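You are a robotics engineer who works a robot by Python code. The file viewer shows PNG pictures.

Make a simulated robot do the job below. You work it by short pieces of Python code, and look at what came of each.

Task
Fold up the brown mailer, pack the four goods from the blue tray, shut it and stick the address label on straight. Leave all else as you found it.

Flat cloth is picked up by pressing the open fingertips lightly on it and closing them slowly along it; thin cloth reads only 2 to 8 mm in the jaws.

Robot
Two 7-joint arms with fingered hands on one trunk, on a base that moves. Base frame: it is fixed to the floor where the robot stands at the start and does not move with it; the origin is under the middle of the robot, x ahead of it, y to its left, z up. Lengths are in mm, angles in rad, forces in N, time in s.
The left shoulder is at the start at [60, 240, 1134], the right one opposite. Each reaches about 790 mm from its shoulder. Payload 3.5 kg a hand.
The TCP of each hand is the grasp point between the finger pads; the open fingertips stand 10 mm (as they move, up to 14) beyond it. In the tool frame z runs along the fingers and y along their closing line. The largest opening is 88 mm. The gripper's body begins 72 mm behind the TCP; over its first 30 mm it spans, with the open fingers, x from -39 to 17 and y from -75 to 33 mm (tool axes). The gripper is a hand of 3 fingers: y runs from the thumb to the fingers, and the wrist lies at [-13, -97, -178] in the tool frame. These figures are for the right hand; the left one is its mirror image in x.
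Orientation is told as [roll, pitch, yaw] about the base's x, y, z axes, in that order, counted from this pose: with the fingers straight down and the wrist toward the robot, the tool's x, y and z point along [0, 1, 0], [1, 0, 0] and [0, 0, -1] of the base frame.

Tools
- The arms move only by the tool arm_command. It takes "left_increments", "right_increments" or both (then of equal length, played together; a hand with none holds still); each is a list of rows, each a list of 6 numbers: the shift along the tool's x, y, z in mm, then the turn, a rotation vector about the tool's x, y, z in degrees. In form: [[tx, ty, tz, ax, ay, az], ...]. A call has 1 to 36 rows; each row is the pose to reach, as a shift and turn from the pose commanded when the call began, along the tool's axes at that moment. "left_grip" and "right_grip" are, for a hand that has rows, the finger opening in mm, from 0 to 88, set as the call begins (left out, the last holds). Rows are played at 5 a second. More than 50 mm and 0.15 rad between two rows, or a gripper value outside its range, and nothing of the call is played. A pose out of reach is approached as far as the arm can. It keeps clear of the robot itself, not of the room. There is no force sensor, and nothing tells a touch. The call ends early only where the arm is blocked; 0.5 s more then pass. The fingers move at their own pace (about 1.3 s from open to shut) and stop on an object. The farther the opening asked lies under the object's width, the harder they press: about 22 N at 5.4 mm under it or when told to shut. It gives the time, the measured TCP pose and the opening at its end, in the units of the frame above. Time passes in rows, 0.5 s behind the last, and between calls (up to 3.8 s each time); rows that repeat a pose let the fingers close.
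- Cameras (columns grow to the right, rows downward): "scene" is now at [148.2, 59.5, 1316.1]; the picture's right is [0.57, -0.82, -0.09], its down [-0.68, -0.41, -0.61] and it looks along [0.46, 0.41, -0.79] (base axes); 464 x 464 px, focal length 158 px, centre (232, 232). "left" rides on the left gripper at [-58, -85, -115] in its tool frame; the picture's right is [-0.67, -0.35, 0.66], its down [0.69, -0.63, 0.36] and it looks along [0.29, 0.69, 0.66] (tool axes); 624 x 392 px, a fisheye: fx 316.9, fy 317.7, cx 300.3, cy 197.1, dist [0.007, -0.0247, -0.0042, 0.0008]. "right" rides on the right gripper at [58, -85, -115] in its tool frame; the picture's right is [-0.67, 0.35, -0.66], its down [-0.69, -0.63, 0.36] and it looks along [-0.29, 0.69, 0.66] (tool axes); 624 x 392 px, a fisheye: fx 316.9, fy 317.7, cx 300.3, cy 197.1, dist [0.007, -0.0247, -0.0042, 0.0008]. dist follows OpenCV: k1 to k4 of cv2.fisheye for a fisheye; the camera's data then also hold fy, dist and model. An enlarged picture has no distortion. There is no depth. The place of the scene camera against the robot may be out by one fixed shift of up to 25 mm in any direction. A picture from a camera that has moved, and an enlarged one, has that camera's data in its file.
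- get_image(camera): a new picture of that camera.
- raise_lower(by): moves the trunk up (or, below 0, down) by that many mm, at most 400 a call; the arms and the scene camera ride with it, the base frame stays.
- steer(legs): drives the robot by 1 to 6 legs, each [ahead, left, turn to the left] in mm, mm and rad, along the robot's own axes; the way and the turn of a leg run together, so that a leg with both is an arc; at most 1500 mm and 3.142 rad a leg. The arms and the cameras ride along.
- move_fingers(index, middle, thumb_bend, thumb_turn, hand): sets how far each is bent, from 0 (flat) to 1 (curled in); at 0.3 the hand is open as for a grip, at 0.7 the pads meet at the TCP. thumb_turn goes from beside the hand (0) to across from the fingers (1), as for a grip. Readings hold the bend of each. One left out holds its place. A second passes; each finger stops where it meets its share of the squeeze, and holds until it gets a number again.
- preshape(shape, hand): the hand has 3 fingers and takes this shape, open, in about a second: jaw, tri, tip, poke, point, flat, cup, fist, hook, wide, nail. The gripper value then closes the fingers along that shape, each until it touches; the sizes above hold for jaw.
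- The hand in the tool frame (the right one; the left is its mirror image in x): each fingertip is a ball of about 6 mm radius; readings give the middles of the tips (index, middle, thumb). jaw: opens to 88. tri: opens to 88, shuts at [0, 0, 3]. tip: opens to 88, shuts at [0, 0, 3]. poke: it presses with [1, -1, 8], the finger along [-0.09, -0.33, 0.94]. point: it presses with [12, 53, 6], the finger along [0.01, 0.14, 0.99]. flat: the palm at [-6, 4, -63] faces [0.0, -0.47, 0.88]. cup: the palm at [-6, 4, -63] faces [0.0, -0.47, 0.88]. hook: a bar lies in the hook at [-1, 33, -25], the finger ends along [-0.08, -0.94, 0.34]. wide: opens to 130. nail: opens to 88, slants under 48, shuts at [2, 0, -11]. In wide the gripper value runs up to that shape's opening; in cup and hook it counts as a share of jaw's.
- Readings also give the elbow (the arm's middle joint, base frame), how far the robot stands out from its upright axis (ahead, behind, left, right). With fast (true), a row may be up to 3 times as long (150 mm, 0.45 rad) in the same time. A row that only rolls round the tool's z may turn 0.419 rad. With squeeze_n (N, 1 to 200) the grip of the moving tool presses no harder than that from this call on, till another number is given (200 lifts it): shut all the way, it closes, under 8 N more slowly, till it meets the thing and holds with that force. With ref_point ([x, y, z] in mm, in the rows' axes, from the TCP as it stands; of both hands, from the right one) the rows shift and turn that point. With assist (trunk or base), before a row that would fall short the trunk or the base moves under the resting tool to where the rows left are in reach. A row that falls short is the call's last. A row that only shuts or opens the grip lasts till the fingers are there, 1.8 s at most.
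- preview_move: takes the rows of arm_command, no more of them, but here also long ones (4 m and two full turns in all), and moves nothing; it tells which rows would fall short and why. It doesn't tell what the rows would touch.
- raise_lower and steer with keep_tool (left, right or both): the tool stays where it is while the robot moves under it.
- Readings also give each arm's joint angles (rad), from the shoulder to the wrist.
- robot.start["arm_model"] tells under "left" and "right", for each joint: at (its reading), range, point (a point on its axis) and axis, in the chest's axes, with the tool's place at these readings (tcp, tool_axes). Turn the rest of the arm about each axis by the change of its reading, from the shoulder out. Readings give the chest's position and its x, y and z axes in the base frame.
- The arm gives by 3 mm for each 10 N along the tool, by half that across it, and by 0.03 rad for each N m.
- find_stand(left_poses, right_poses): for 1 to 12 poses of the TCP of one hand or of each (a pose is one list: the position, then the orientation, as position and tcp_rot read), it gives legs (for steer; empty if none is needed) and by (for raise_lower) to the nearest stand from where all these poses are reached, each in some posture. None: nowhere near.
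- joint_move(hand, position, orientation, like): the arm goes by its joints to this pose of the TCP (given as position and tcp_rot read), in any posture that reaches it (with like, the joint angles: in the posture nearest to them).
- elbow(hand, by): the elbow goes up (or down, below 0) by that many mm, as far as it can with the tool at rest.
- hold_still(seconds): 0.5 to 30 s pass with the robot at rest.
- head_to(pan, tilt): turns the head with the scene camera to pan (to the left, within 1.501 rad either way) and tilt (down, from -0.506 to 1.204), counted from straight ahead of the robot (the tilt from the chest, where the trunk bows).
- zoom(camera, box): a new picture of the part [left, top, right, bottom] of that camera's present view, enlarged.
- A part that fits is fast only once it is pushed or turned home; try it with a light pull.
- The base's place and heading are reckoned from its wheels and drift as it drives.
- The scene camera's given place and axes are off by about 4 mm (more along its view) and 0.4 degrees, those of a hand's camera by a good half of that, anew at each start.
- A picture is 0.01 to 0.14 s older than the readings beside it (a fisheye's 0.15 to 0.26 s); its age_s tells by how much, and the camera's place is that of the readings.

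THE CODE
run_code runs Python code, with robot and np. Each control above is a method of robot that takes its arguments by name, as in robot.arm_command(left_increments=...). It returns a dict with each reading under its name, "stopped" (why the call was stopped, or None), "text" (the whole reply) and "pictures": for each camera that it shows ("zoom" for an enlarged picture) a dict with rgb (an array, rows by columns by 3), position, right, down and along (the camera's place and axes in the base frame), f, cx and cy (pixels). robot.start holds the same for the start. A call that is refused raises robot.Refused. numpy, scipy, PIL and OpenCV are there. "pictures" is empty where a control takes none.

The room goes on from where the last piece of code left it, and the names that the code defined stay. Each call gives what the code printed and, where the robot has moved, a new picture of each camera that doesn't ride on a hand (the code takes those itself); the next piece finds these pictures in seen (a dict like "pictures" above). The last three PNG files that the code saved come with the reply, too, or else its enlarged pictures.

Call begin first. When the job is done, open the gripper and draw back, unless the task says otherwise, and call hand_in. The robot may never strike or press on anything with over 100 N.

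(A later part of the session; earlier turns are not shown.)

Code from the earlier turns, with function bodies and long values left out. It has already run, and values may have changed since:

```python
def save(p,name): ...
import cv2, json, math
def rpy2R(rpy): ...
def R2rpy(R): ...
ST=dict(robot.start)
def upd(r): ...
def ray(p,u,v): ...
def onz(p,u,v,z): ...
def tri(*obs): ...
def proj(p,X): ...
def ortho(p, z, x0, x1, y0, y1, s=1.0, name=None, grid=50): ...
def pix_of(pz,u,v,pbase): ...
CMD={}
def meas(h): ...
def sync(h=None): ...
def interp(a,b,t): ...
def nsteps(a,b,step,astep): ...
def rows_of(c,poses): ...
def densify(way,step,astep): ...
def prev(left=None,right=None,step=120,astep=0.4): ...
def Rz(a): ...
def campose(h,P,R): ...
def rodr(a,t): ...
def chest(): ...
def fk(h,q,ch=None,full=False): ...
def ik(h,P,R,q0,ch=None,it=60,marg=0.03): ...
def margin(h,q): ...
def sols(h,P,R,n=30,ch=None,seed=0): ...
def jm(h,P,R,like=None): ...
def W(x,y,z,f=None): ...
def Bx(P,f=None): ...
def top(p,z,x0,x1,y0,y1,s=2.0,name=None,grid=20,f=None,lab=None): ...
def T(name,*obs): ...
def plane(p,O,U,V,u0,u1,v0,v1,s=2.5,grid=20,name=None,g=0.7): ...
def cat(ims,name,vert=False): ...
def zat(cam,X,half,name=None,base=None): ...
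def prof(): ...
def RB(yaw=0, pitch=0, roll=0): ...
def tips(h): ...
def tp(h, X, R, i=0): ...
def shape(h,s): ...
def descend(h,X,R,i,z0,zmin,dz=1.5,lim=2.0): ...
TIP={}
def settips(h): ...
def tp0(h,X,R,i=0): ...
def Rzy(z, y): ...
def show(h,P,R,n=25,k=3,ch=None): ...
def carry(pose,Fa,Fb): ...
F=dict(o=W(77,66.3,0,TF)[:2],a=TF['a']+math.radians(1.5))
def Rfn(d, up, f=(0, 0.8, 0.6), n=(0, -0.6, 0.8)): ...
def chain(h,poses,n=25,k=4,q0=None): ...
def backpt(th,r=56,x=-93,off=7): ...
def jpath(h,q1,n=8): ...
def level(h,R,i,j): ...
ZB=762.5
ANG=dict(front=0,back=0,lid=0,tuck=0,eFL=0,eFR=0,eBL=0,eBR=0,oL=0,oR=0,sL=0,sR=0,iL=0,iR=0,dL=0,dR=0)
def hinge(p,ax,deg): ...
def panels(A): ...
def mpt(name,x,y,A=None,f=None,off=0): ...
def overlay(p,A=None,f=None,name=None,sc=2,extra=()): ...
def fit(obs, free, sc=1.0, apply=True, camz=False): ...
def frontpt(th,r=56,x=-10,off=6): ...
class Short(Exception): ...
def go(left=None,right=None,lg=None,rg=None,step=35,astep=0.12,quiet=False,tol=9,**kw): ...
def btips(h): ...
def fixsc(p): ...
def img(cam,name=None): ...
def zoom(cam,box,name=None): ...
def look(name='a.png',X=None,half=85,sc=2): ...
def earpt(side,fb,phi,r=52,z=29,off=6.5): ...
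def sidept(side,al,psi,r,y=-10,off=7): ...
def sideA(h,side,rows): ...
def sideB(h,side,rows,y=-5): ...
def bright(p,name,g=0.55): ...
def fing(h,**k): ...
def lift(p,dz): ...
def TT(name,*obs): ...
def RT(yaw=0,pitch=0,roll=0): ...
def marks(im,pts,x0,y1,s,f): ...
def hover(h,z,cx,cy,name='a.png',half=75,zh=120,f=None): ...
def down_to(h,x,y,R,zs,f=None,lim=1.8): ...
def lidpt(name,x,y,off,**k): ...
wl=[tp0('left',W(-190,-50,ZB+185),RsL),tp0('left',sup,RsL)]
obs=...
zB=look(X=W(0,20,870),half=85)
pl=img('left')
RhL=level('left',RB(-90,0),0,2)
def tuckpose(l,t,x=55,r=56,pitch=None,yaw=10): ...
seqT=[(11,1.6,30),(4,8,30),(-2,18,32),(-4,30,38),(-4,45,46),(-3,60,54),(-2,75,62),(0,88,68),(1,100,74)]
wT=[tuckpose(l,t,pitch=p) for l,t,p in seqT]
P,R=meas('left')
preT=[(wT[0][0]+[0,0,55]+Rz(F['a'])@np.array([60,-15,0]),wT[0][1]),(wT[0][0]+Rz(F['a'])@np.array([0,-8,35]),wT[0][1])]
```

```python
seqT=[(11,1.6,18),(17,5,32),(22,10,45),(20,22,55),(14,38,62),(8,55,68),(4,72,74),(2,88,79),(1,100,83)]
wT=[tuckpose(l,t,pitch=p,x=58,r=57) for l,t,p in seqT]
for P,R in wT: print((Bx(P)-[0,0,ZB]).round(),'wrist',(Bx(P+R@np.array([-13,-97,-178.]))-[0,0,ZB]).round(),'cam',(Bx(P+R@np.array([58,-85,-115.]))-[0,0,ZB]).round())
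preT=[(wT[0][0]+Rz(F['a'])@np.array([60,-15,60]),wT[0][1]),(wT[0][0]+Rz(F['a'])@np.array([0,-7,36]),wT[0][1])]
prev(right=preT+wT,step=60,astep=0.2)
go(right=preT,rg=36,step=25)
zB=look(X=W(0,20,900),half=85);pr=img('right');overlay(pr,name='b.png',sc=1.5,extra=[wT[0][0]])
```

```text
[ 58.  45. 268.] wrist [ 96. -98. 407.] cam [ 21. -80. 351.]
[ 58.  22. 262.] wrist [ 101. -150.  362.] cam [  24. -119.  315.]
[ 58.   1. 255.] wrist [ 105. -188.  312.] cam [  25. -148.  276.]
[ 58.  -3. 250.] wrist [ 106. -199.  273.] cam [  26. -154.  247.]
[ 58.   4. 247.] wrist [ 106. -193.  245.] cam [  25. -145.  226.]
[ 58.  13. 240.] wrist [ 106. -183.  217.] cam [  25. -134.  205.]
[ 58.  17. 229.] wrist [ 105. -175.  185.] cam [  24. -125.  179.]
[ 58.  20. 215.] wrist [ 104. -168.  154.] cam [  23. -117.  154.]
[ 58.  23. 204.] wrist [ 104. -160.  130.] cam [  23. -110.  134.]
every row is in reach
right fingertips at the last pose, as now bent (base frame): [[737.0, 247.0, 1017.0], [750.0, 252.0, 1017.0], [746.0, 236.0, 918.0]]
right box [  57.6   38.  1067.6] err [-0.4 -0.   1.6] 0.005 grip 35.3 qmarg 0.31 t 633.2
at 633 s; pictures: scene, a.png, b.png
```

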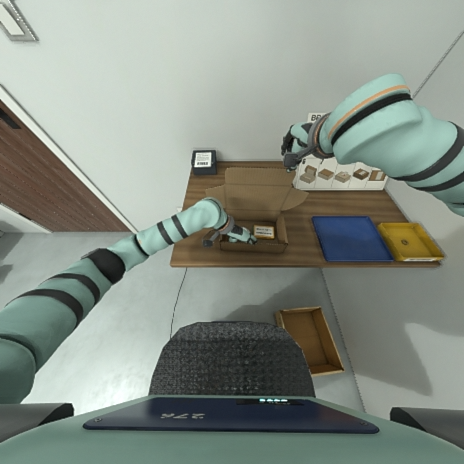

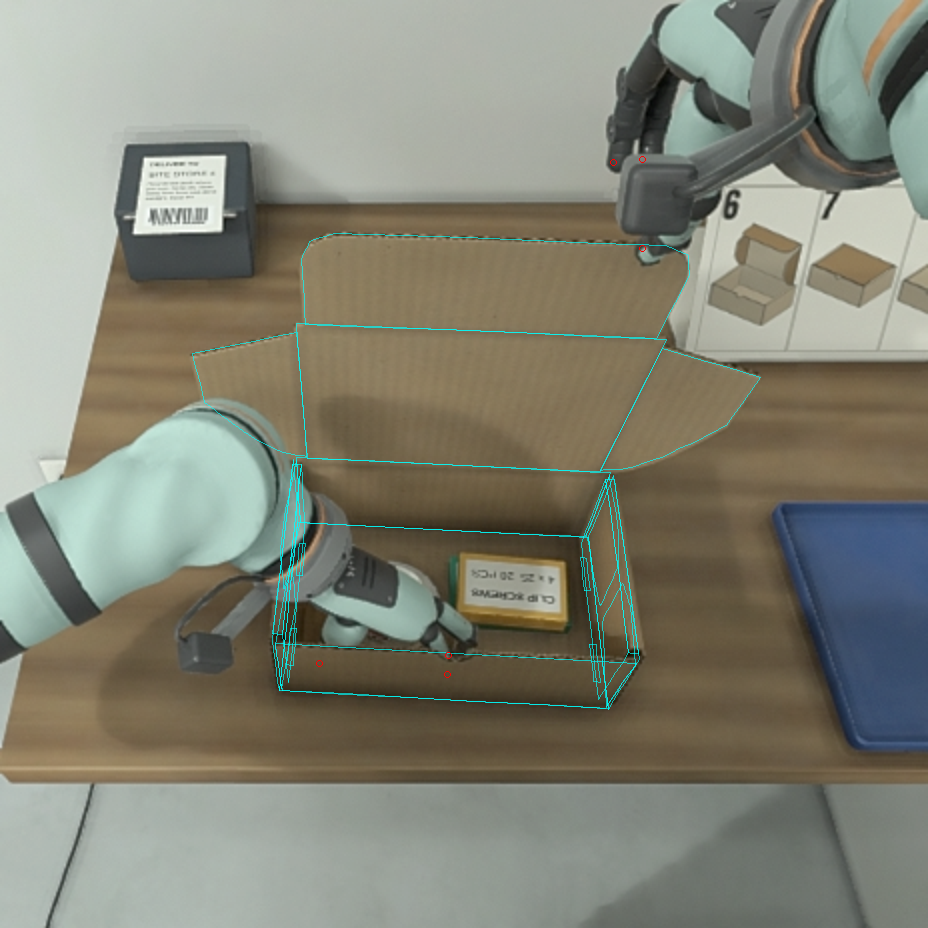

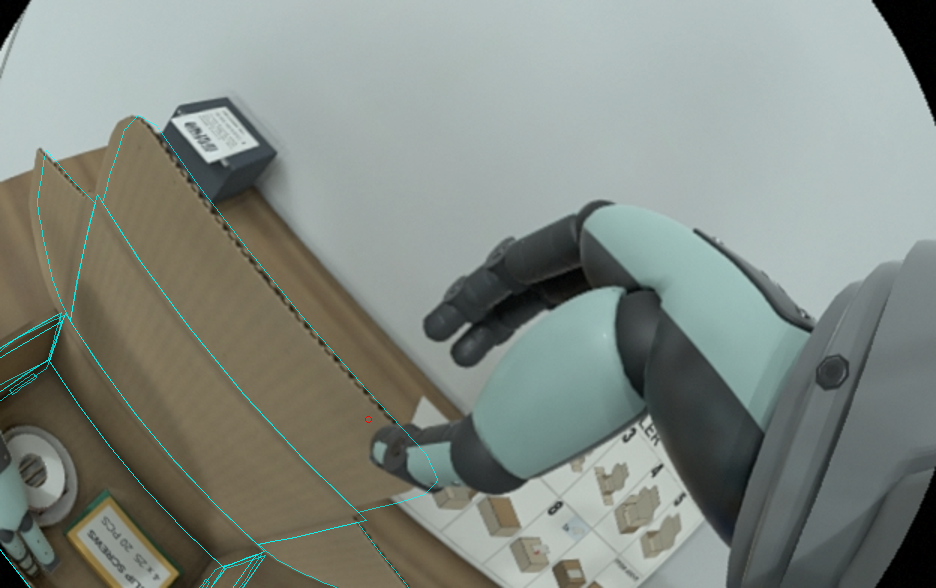

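```python
go(right=wT[0],step=12)
go(right=[wT[0]]*5,rg=0,squeeze_n=200);print(ST['right_fingertips'])
go(right=wT[1:5],step=6,astep=0.06)
ANG.update(lid=14,tuck=38);zB=look(X=W(0,20,900),half=85);pr=img('right');overlay(pr,name='b.png',sc=1.5);pl=img('left');overlay(pl,name='c.png',sc=1.5)
```

```text
right box [  56.3   45.1 1031.6] err [-1.7  0.1  1.6] 0.004 grip 35.3 qmarg 0.32 t 634.5
right box [  56.9   45.2 1031.6] err [-1.1  0.2  1.6] 0.005 grip 0.1 qmarg 0.32 t 637.8
[[5.7, 2.9, 4.4], [-8.0, 2.1, 0.6], [1.2, -7.0, 2.1]]
right box [  57.7    2.6 1013. ] err [-0.3 -1.8  3.4] 0.003 grip 0.1 qmarg 0.09 t 641.3
at 641 s; pictures: scene, a.png, b.png, c.png
```

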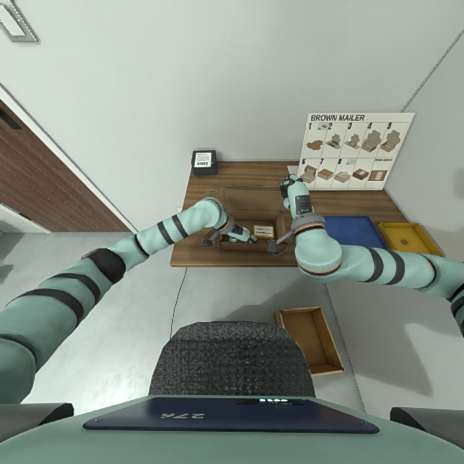

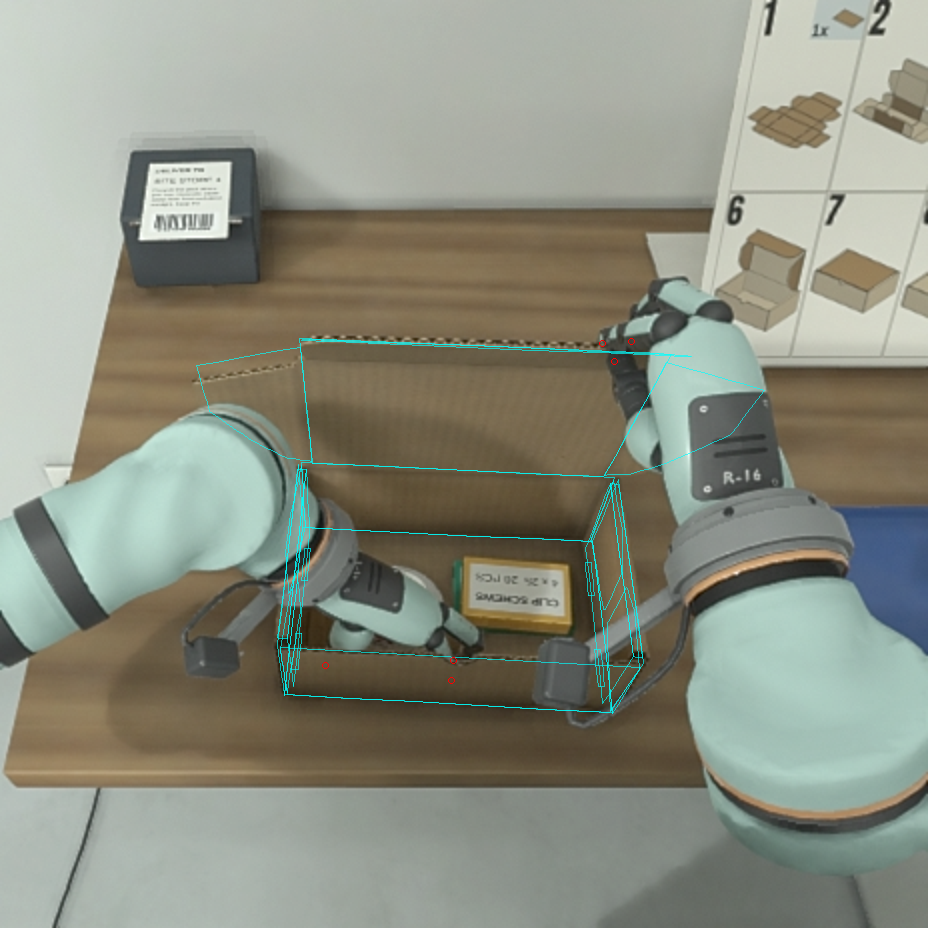

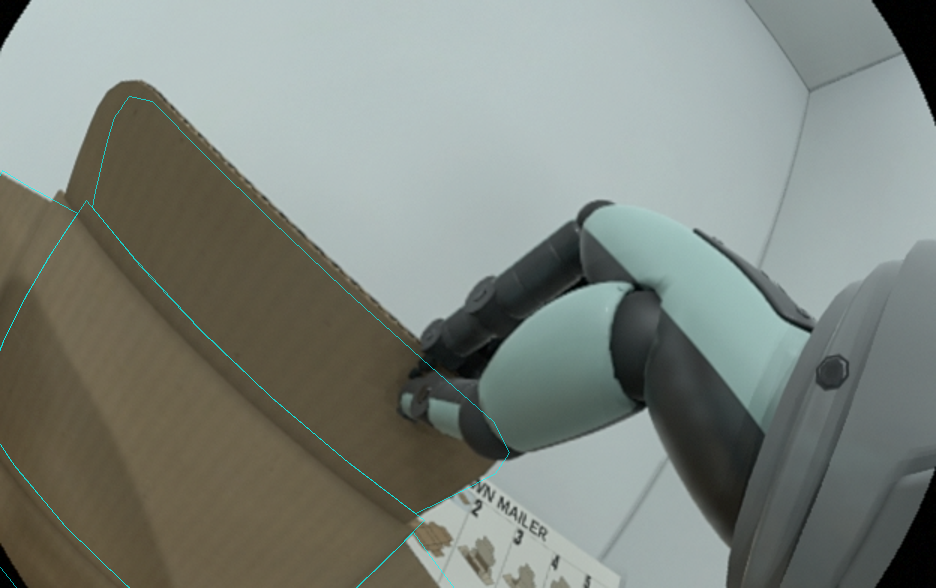

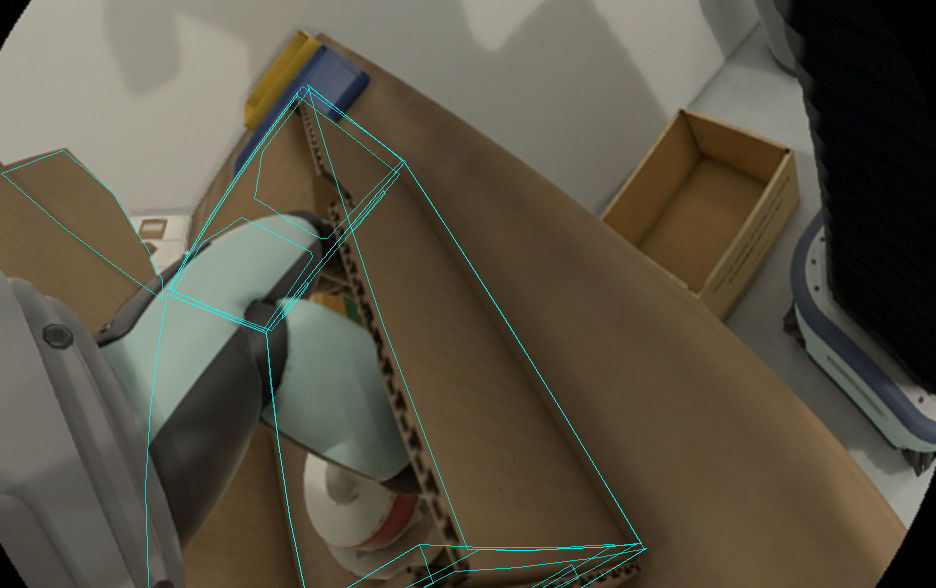

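```python
print(ST['right_joint angles'])
go(right=wT[5:8],step=6,astep=0.06)
ANG.update(lid=3,tuck=85);zB=look(X=W(0,20,900),half=85);pr=img('right');overlay(pr,name='b.png',sc=1.5);print(ST['right_joint angles'])
```

```text
[0.798, 0.983, -1.042, 2.428, -0.199, -1.632, 1.99]
right box [ 57.   17.8 982.5] err [-1.  -2.1  4.6] 0.007 grip 0.1 qmarg 0.37 t 643.4
[0.745, 0.909, -1.199, 2.14, -0.763, -1.59, 2.302]
at 643 s; pictures: scene, a.png, b.png
```

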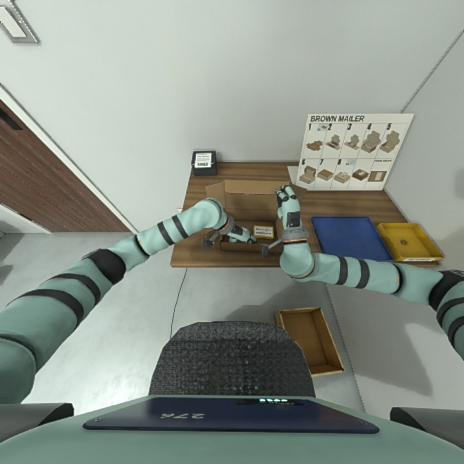

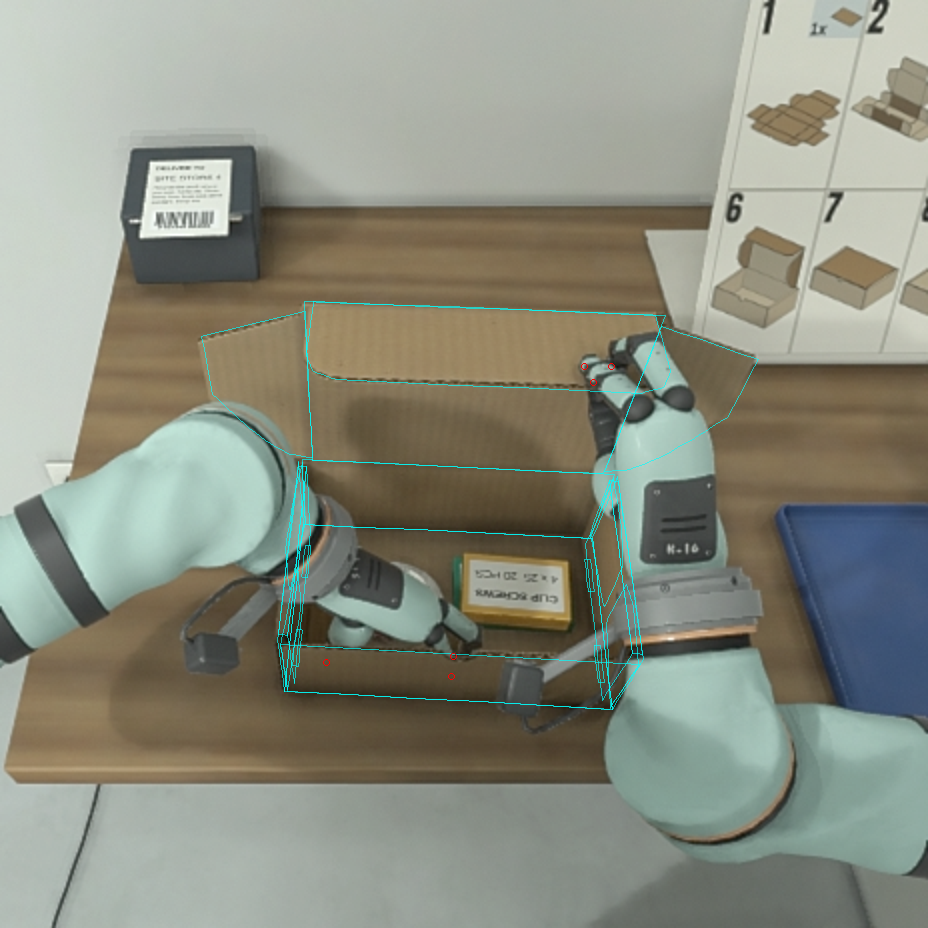

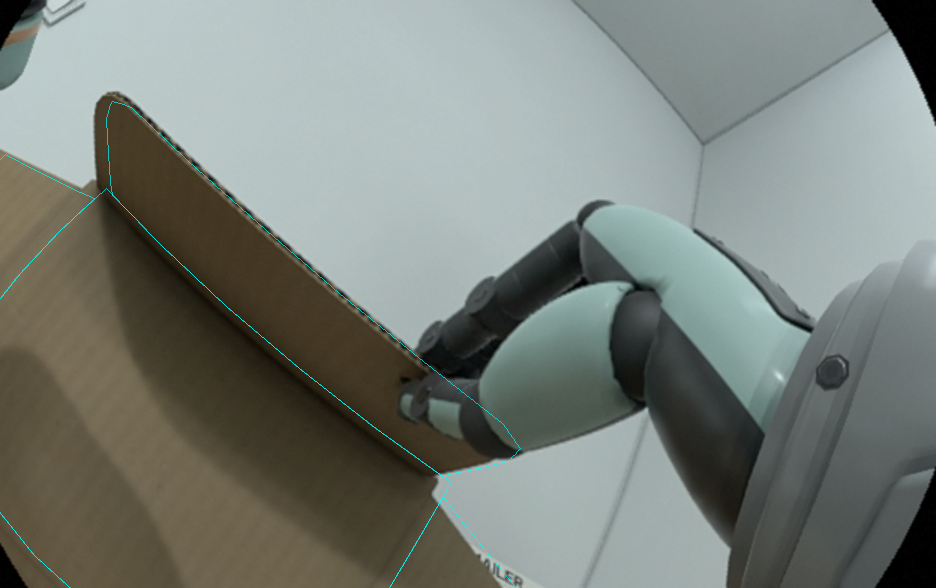

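```python
print(ANG)
print(F)
print(btips('left'), btips('right'))
p=img('scene','s.png')
```

```text
{'front': np.float64(87.65193499776557), 'back': 87.5, 'lid': 3, 'tuck': 85, 'eFL': 93, 'eFR': 87, 'eBL': 85, 'eBR': 88, 'oL': 90, 'oR': 90, 'sL': 90, 'sR': 90, 'iL': 90, 'iR': 90, 'dL': 0, 'dR': 0}
{'o': array([692.006, 207.397]), 'a': 0.1830993535908448}
[[  2.1 -57.2   6.4]
 [  3.5 -42.5   7.7]
 [-85.5 -50.7   4.5]] [[ 50.8  21.1 221.3]
 [ 64.7  20.6 222.8]
 [ 57.4  18.  213. ]]
at 643 s; pictures: s.png
```

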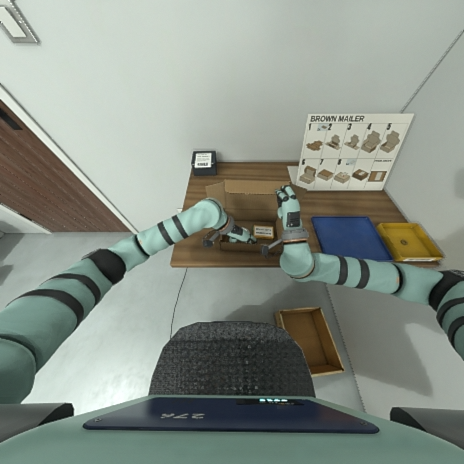

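```python
p=look('a.png')
z=zoom('scene',[295,108,420,198],'card.png')
pr=img('right','r.png')
print(CMD['right'][0], Bx(CMD['right'][0]), [Bx(w[0]).round(1) for w in wT])
```

```text
[745.402 237.584 977.911] [ 58.     19.96  977.911] [array([  58.,   45., 1030.]), array([  58. ,   21.6, 1024.7]), array([  58. ,    0.9, 1017. ]), array([  58. ,   -2.7, 1012.9]), array([  58. ,    4.4, 1009.6]), array([  58. ,   12.7, 1002.9]), array([ 58. ,  17.4, 991.6]), array([ 58. ,  20. , 977.9]), array([ 58.,  23., 967.])]
at 643 s; pictures: a.png, card.png, r.png
```

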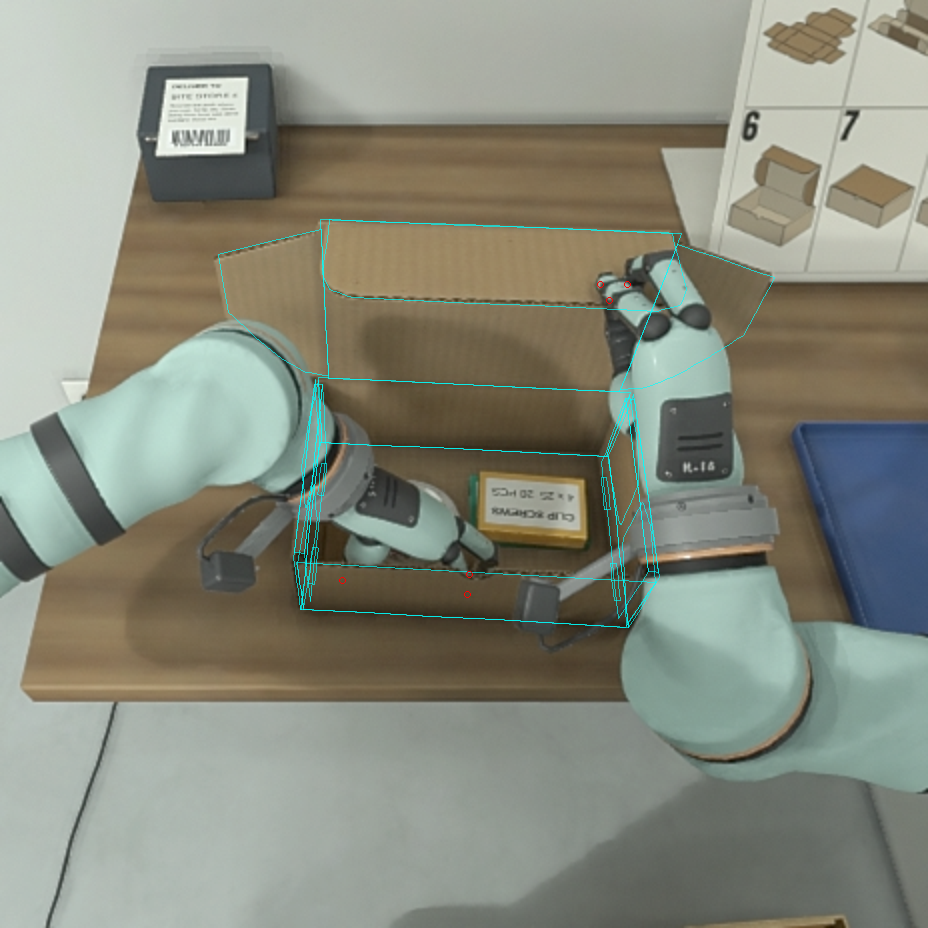

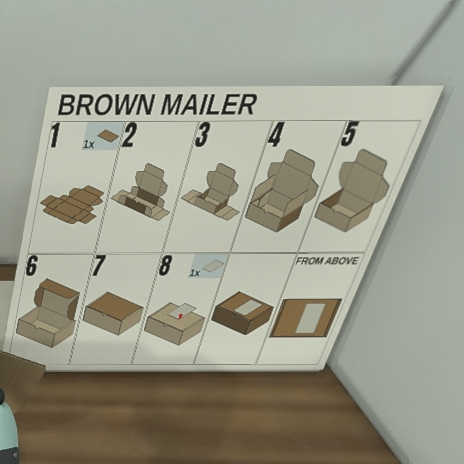

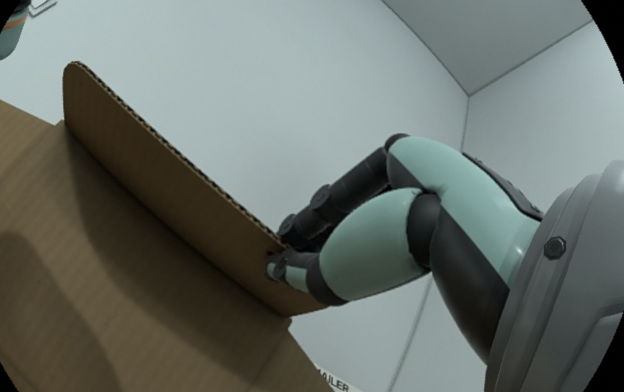

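```python
w=tuckpose(1,100,pitch=83,x=58,r=57)
go(right=(w[0]+np.array([0,0,-2.]),w[1]),step=5)
robot.hold_still(seconds=0.5)
ANG['tuck']=100;ANG['lid']=2
p=look('a.png')
pr=img('right');overlay(pr,name='r.png',sc=1.5)
print(btips('right'))
```

```text
right box [ 56.8  22.  969.3] err [-1.2 -0.9  4.3] 0.011 grip 0.1 qmarg 0.47 t 644.5
[[ 51.6  23.7 206.9]
 [ 64.5  24.7 209.7]
 [ 57.2  23.  198.5]]
at 645 s; pictures: scene, a.png, r.png
```

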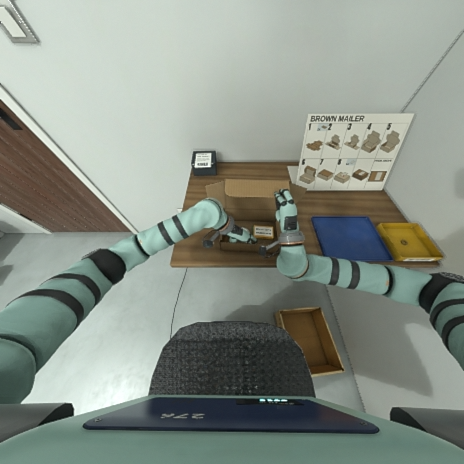

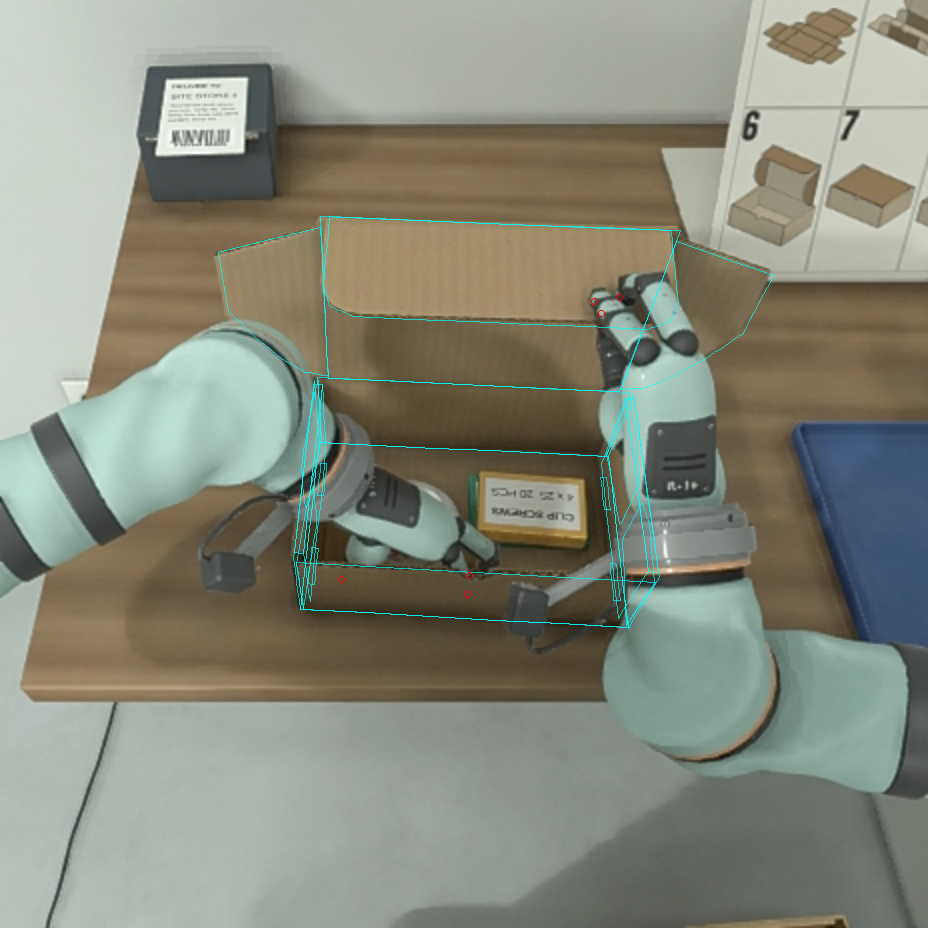

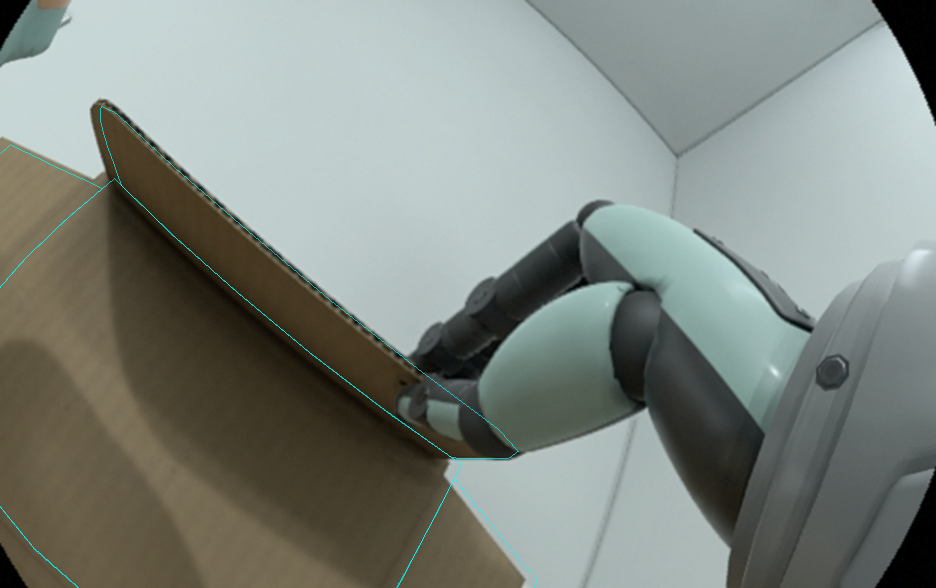

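```python
go(right=[tuckpose(2,88,pitch=79,x=58,r=57),tuckpose(2,76,pitch=76,x=58,r=57),tuckpose(2,68,pitch=74,x=58,r=57)],step=7)
P,R=CMD['right']
go(right=[(P,R)]*4,rg=40)
go(right=(P-R[:,2]*45,R),step=15)
robot.hold_still(seconds=0.5)
ANG['tuck']=66;ANG['lid']=1
p=look('a.png')
pr=img('right');overlay(pr,name='r.png',sc=1.5)
print(btips('right'))
```

```text
right box [ 57.7  24.1 999.2] err [-0.3 -0.2  2. ] 0.006 grip 0.1 qmarg 0.28 t 647.4
right box [ 58.1  24.3 999.1] err [0.1 0.1 1.9] 0.005 grip 40.4 qmarg 0.28 t 649.9
right box [  64.8  -17.2 1010.9] err [-0.7  1.2  1.3] 0.006 grip 40.4 qmarg 0.13 t 651.0
[[ 57.9  -8.4 272.5]
 [ 72.2  -6.4 272.1]
 [ 65.4 -22.2 221. ]]
at 652 s; pictures: scene, a.png, r.png
```

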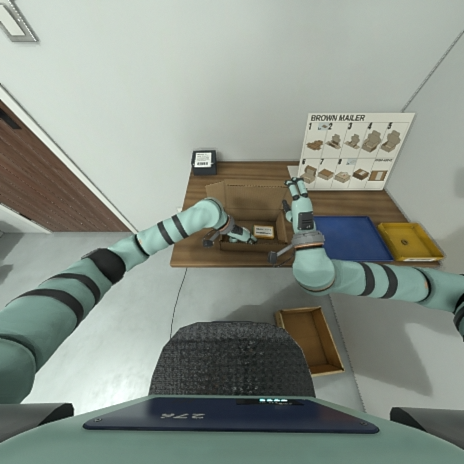

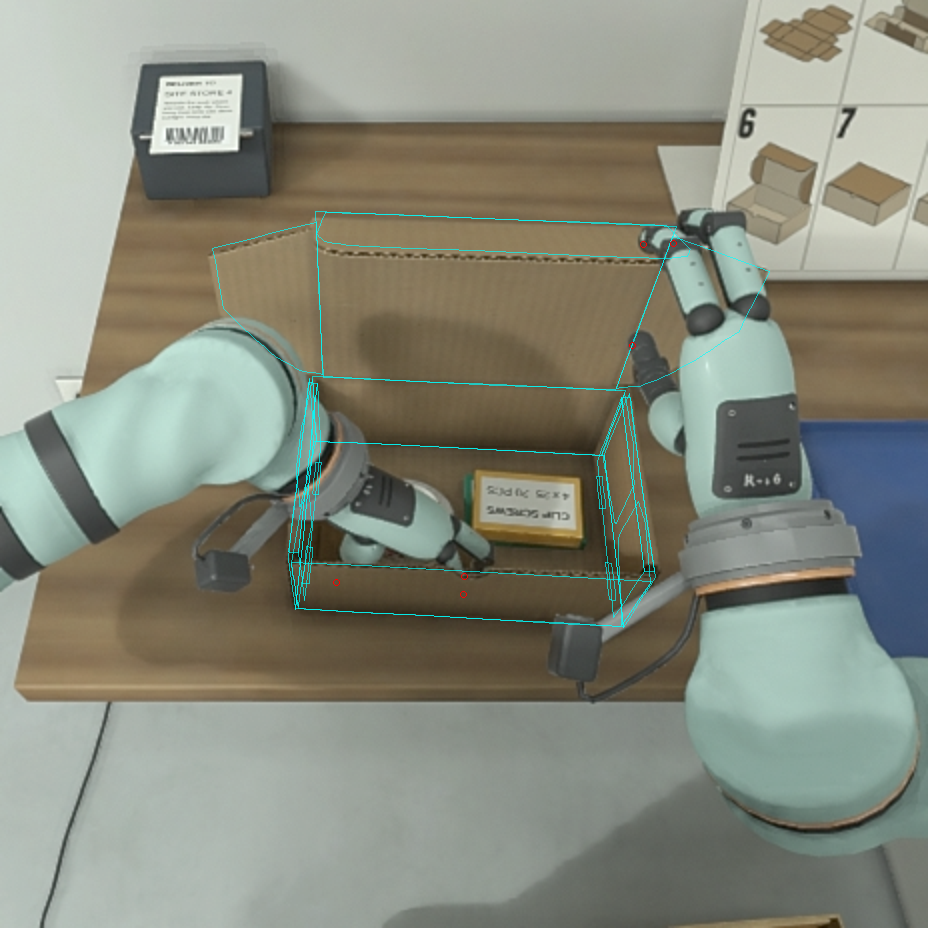

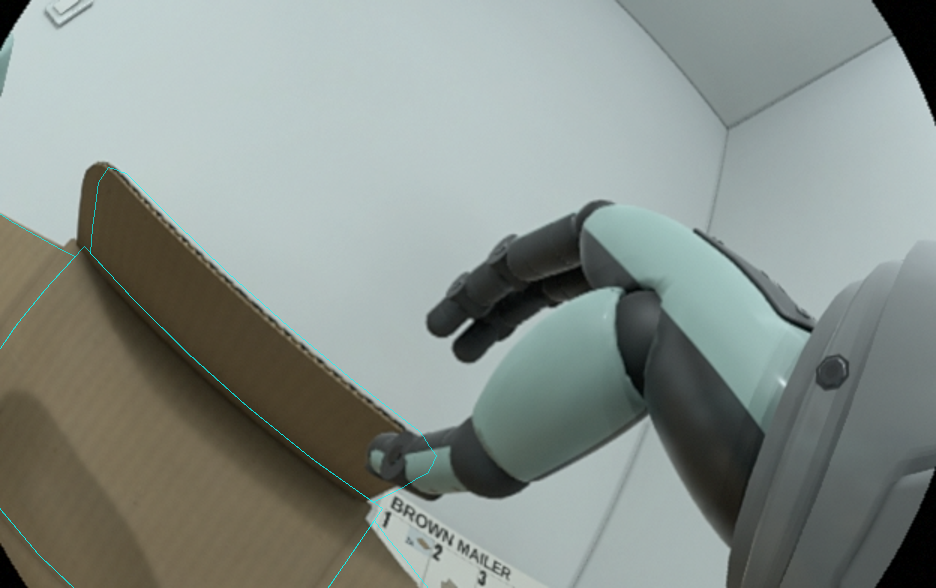

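```python
print(Bx(onz(p,715/2,280/2,761)) if True else '')
print(TIP['right'], np.round(ST['right_joint angles'],2))
```

```text
[231.323 273.898 761.   ]
[[ 11.5  53.4  -0.7]
 [ -8.6  -5.3 -48.3]
 [ 15.5  25.4 -23. ]] [ 0.72  0.99 -1.15  2.39 -0.58 -1.63  2.14]
at 652 s; pictures: none, as the robot has not moved
```

```python
PT={'right':np.array([11.5,53.4,-0.7]),'left':np.array([-11.5,53.4,-0.7])}
def dustpose(h,a,r=48,z=902,sway=20,yaw=None,pitch=None,extra=0):
    s=1 if h=='right' else -1
    ar=math.radians(a)
    hy=Bx(mpt('lid',s*103.5,145.5+65))[1]
    sw=sway*math.cos(ar)*min(1,max(a,0)/25.)*(1 if a<90 else 0.8)
    x=103.5+r*math.cos(ar)+(7.5+extra)*math.sin(ar);y=hy-sw-r*math.sin(ar)+(7.5+extra)*math.cos(ar)
    if yaw is None: yaw=np.interp(a,[0,70,132],[90,85,58])
    if pitch is None: pitch=np.interp(a,[0,60,132],[20,28,42])
    R=RB(s*yaw,pitch)
    return (W(s*x,y,z)-R@PT[h],R)
ANG['lid']=3
wD=[lift(dustpose('right',0,extra=25),100),dustpose('right',0,extra=25)]+[dustpose('right',a) for a in (0,15,30,45,60,75,90,105,120,132)]
for w in wD: print(Bx(w[0]+w[1]@PT['right']).round(1))
o=chain('right',wD)
o2=chain('right',[CMD['right']]+wD,q0=ST['right_joint angles'])
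```

```text
[ 151.5  107.6 1002. ]
[151.5 107.6 902. ]
[151.5  82.6 902. ]
[151.8  58.3 902. ]
[148.8  40.3 902. ]
[142.7  32.3 902. ]
[134.   27.3 902. ]
[123.2  25.5 902. ]
[111.   27.1 902. ]
[ 98.3  31.  902. ]
[ 86.   37.8 902. ]
[ 77.   45.1 902. ]
   0.58 [ 1.716  1.048 -1.984  0.822 -0.437  1.638  0.84 ] [ 0.989  1.31  -1.387  1.768  0.692  0.477  0.316] [ 341. -146. 1189.]
   0.32 [ 1.151  0.629  0.18   0.809  2.319 -2.438 -0.412] [ 0.486 -0.079  0.618  1.749  1.721 -1.903 -0.565] [ 298. -140. 1043.]
   0.2 [ 1.832  0.984 -2.326  0.817 -2.3   -1.669 -1.426] [ 1.414  1.281 -1.975  1.765 -1.709 -0.749 -2.788] [ 323. -140. 1207.]
   0.15 [ 1.686  1.057 -1.904  0.824 -2.661 -1.636 -1.292] [ 1.012  1.312 -1.418  1.768 -2.174 -0.489 -2.604] [ 345. -148. 1184.]
   0.14 [ 0.719  0.979 -1.154  2.373 -0.591 -1.632  2.142] [ 0.42   0.997 -0.486  1.745 -1.01   0.504  1.693] [ 397. -246.  985.]
at 652 s; pictures: none, as the robot has not moved
```

```python
P,R=CMD['right']
go(right=(W(200,0,1030),R),step=30)
shape('right','point');settips('right');print(TIP['right'])
S=(wD[0][0]+W(70,-40,60)-W(0,0,0),wD[0][1])
oo=chain('right',[S]+wD)
jm('right',S[0],S[1],like=oo[0][1][0])
```

```text
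right box [ 200.4    0.8 1031.3] err [0.4 0.8 1.3] 0.006 grip 40.4 qmarg 0.12 t 653.0
[[ 12.3  53.2  -0.7]
 [ -8.8  -6.1 -48. ]
 [ 15.2  26.1 -23.1]]
   0.6 [ 1.747  1.288 -1.844  0.932 -0.675  1.807  0.848] [ 0.866  1.29  -1.213  1.762  0.492  0.418  0.504] [ 391. -191. 1213.]
   0.21 [ 1.965  1.206 -2.352  0.924 -2.348 -1.82  -1.329] [ 1.399  1.286 -1.952  1.762 -1.731 -0.737 -2.778] [ 368. -182. 1245.]
   0.21 [ 1.966  1.205 -2.353  0.924 -2.347 -1.82  -1.329] [ 1.4    1.286 -1.954  1.762 -1.729 -0.738 -2.778] [ 368. -182. 1245.]
   0.07 [ 2.015  1.164 -2.5    0.92  -0.249  1.843  0.604] [ 1.398  1.286 -1.951  1.761  1.029  0.737 -0.018] [ 358. -178. 1252.]
right at [ 944.7  334.5 1043.8] q [1.716, 1.312, -1.78, 0.963, -0.707, 1.794, 0.869] elbow [1113.1, 86.5, 1213.9] t 659.2
at 659 s; pictures: scene
```

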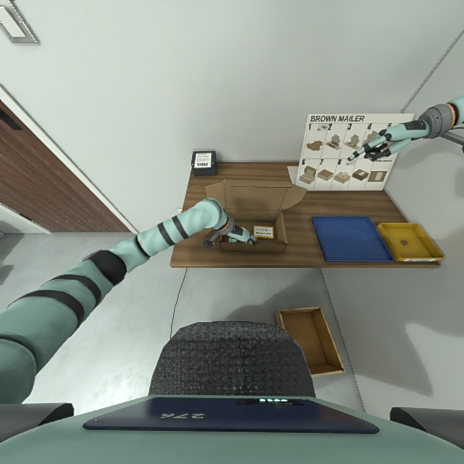

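```python
PT['right']=TIP['right'][0].copy()
go(right=wD[0],step=30)
go(right=wD[1],step=20)
robot.hold_still(seconds=0.5)
ANG['tuck']=68
p=look('a.png')
pr=img('right');overlay(pr,name='r.png',sc=1.5,extra=tips('right'))
print(btips('right'))
```

```text
right box [199.9 120.4 981. ] err [-1.6  1.3 -2.1] 0.003 grip 80.7 qmarg 0.79 t 660.5
right box [199.5 118.7 883.6] err [-1.9 -0.5  0.5] 0.004 grip 80.7 qmarg 0.64 t 662.0
[[149.8 106.3 140. ]
 [221.8 127.3 164.1]
 [183.  103.3 151.7]]
at 662 s; pictures: scene, a.png, r.png
```

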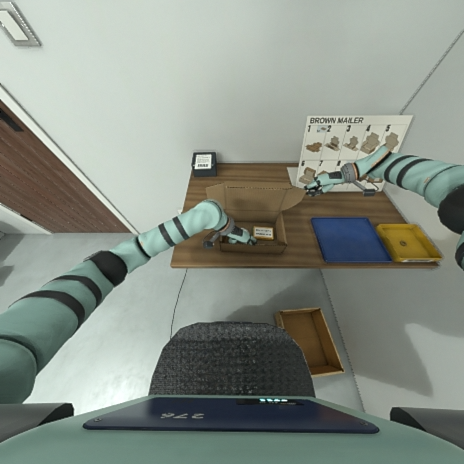

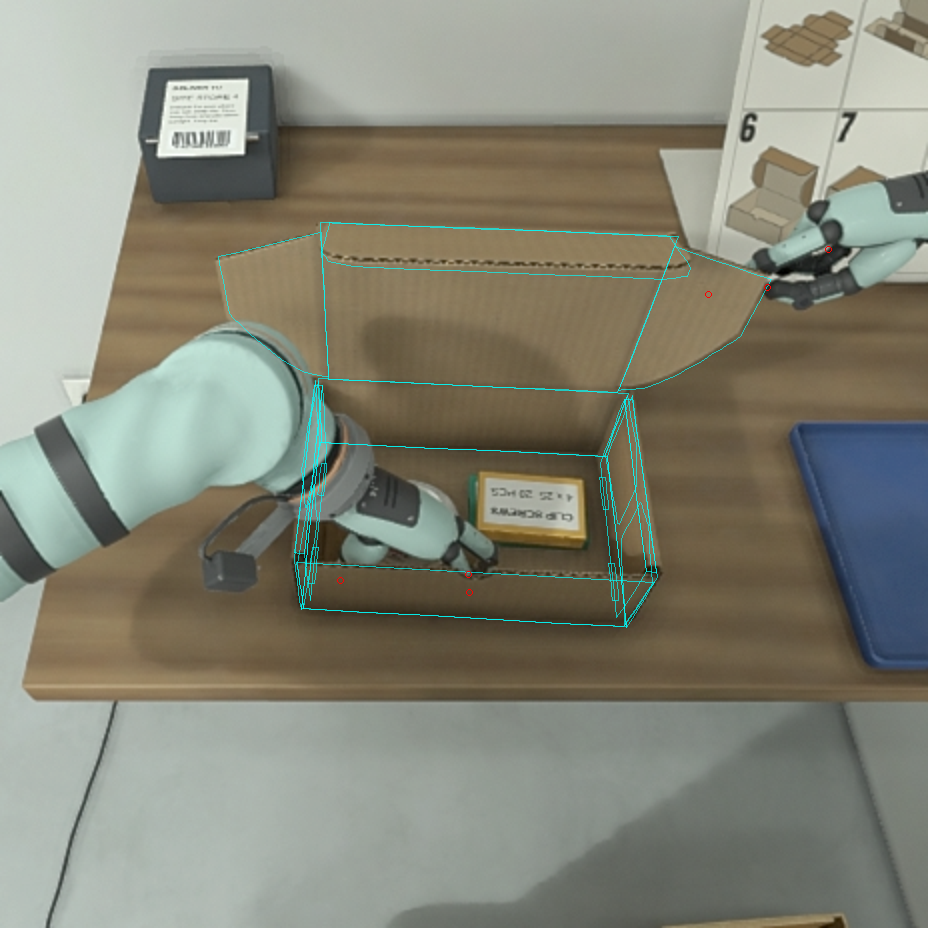

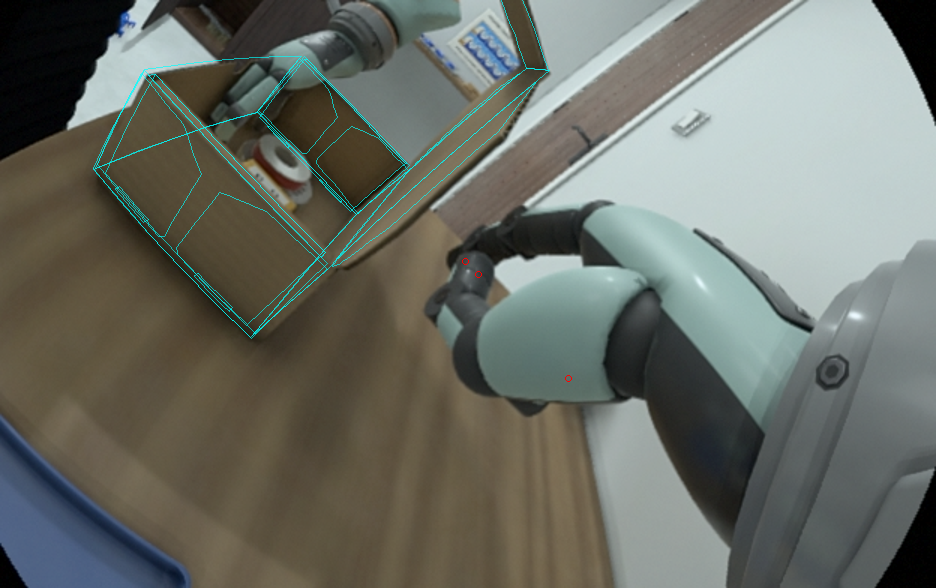

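```python
go(right=wD[2:7],step=8)
robot.hold_still(seconds=0.5)
A0=dict(ANG);ANG['dR']=60;ANG['lid']=12
p=look('a.png')
pr=img('right');overlay(pr,name='r.png',sc=1.5,extra=tips('right'))
print(btips('right'))
```

```text
right box [181.   34.4 877.7] err [-0.6 -0.8  1.4] 0.008 grip 0.1 qmarg 0.89 t 665.9
[[133.7  26.  141.1]
 [209.7  41.  154.5]
 [167.8  20.3 148. ]]
at 667 s; pictures: scene, a.png, r.png
```

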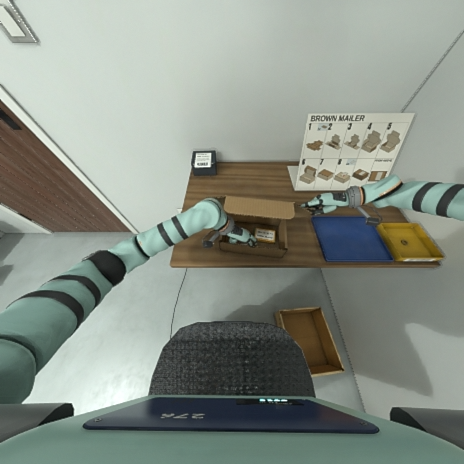

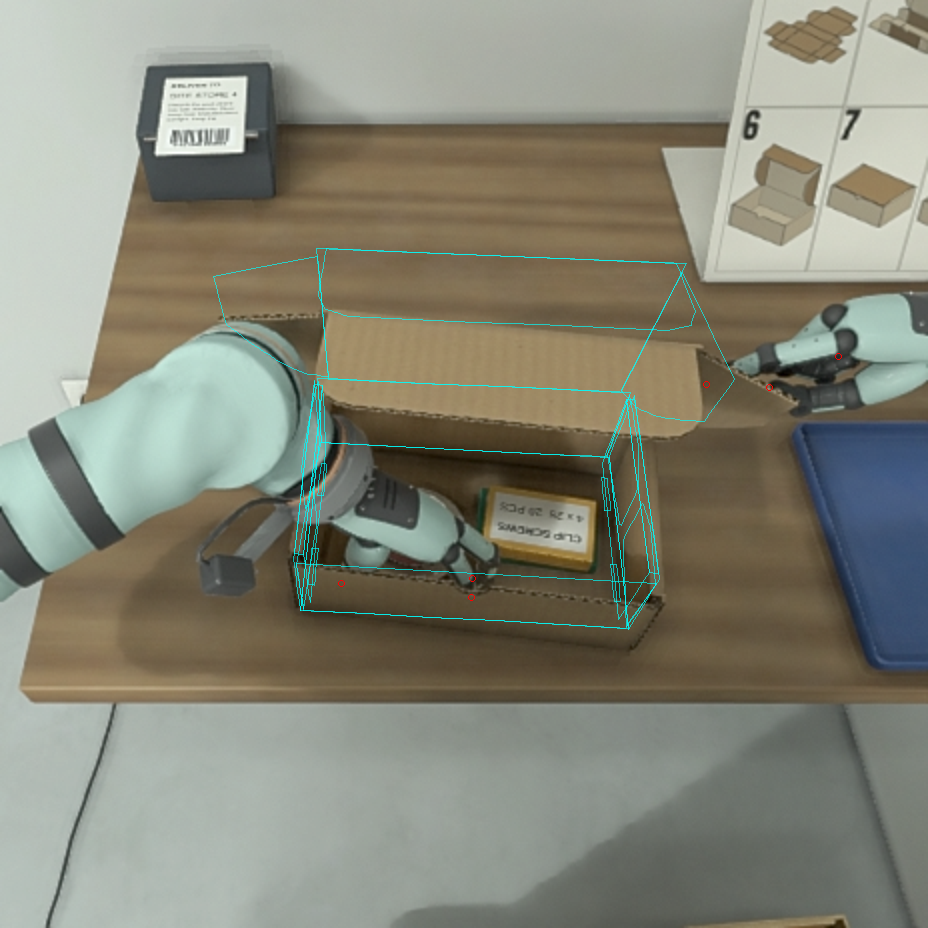

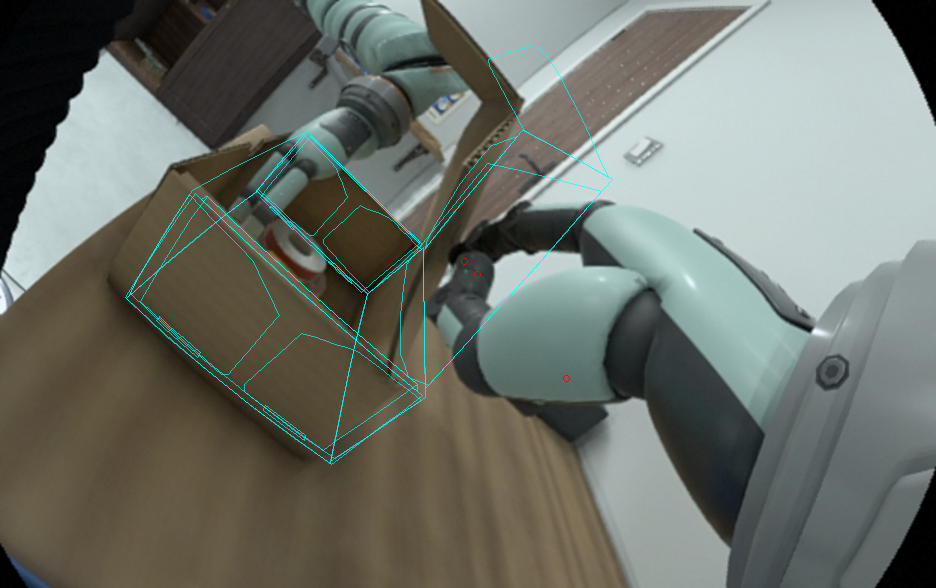

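```python
ANG.update(lid=25,dR=25)
obs=[(p,'base',113,-72.5,632,648),(p,'front',111,-145,662,602),(p,'front',-111,-145,291,562),(p,'lid',98,285.5,697,346),(p,'lid',-98,285.5,329,311),(p,'dR',167.5,256,795,400),(p,'tuck',80,354,668,437),(p,'dL',-167.5,256,219,317)]
fit(obs,['x','y','a','lid','dR','tuck'],sc=2)
overlay(p,name='a.png',extra=list(tips('left'))+list(tips('right')));overlay(pr,name='r.png',sc=1.5,extra=tips('right'))
print(btips('left'),btips('right'),meas('left')[0]-CMD['left'][0])
```

```text
{'lid': np.float64(27.9), 'dR': np.float64(14.7), 'tuck': np.float64(61.0)} F in TF [307.8 113.7] -7.47 rms 1.15 
[[  3.8 -51.3   6.1]
 [  3.5 -37.5   7.6]
 [-87.4 -51.8   4.6]] [[126.7  41.3 141.1]
 [201.6  61.4 154.5]
 [161.1  37.9 148. ]] [ 3.318 -1.374  4.188]
at 667 s; pictures: a.png, r.png
```

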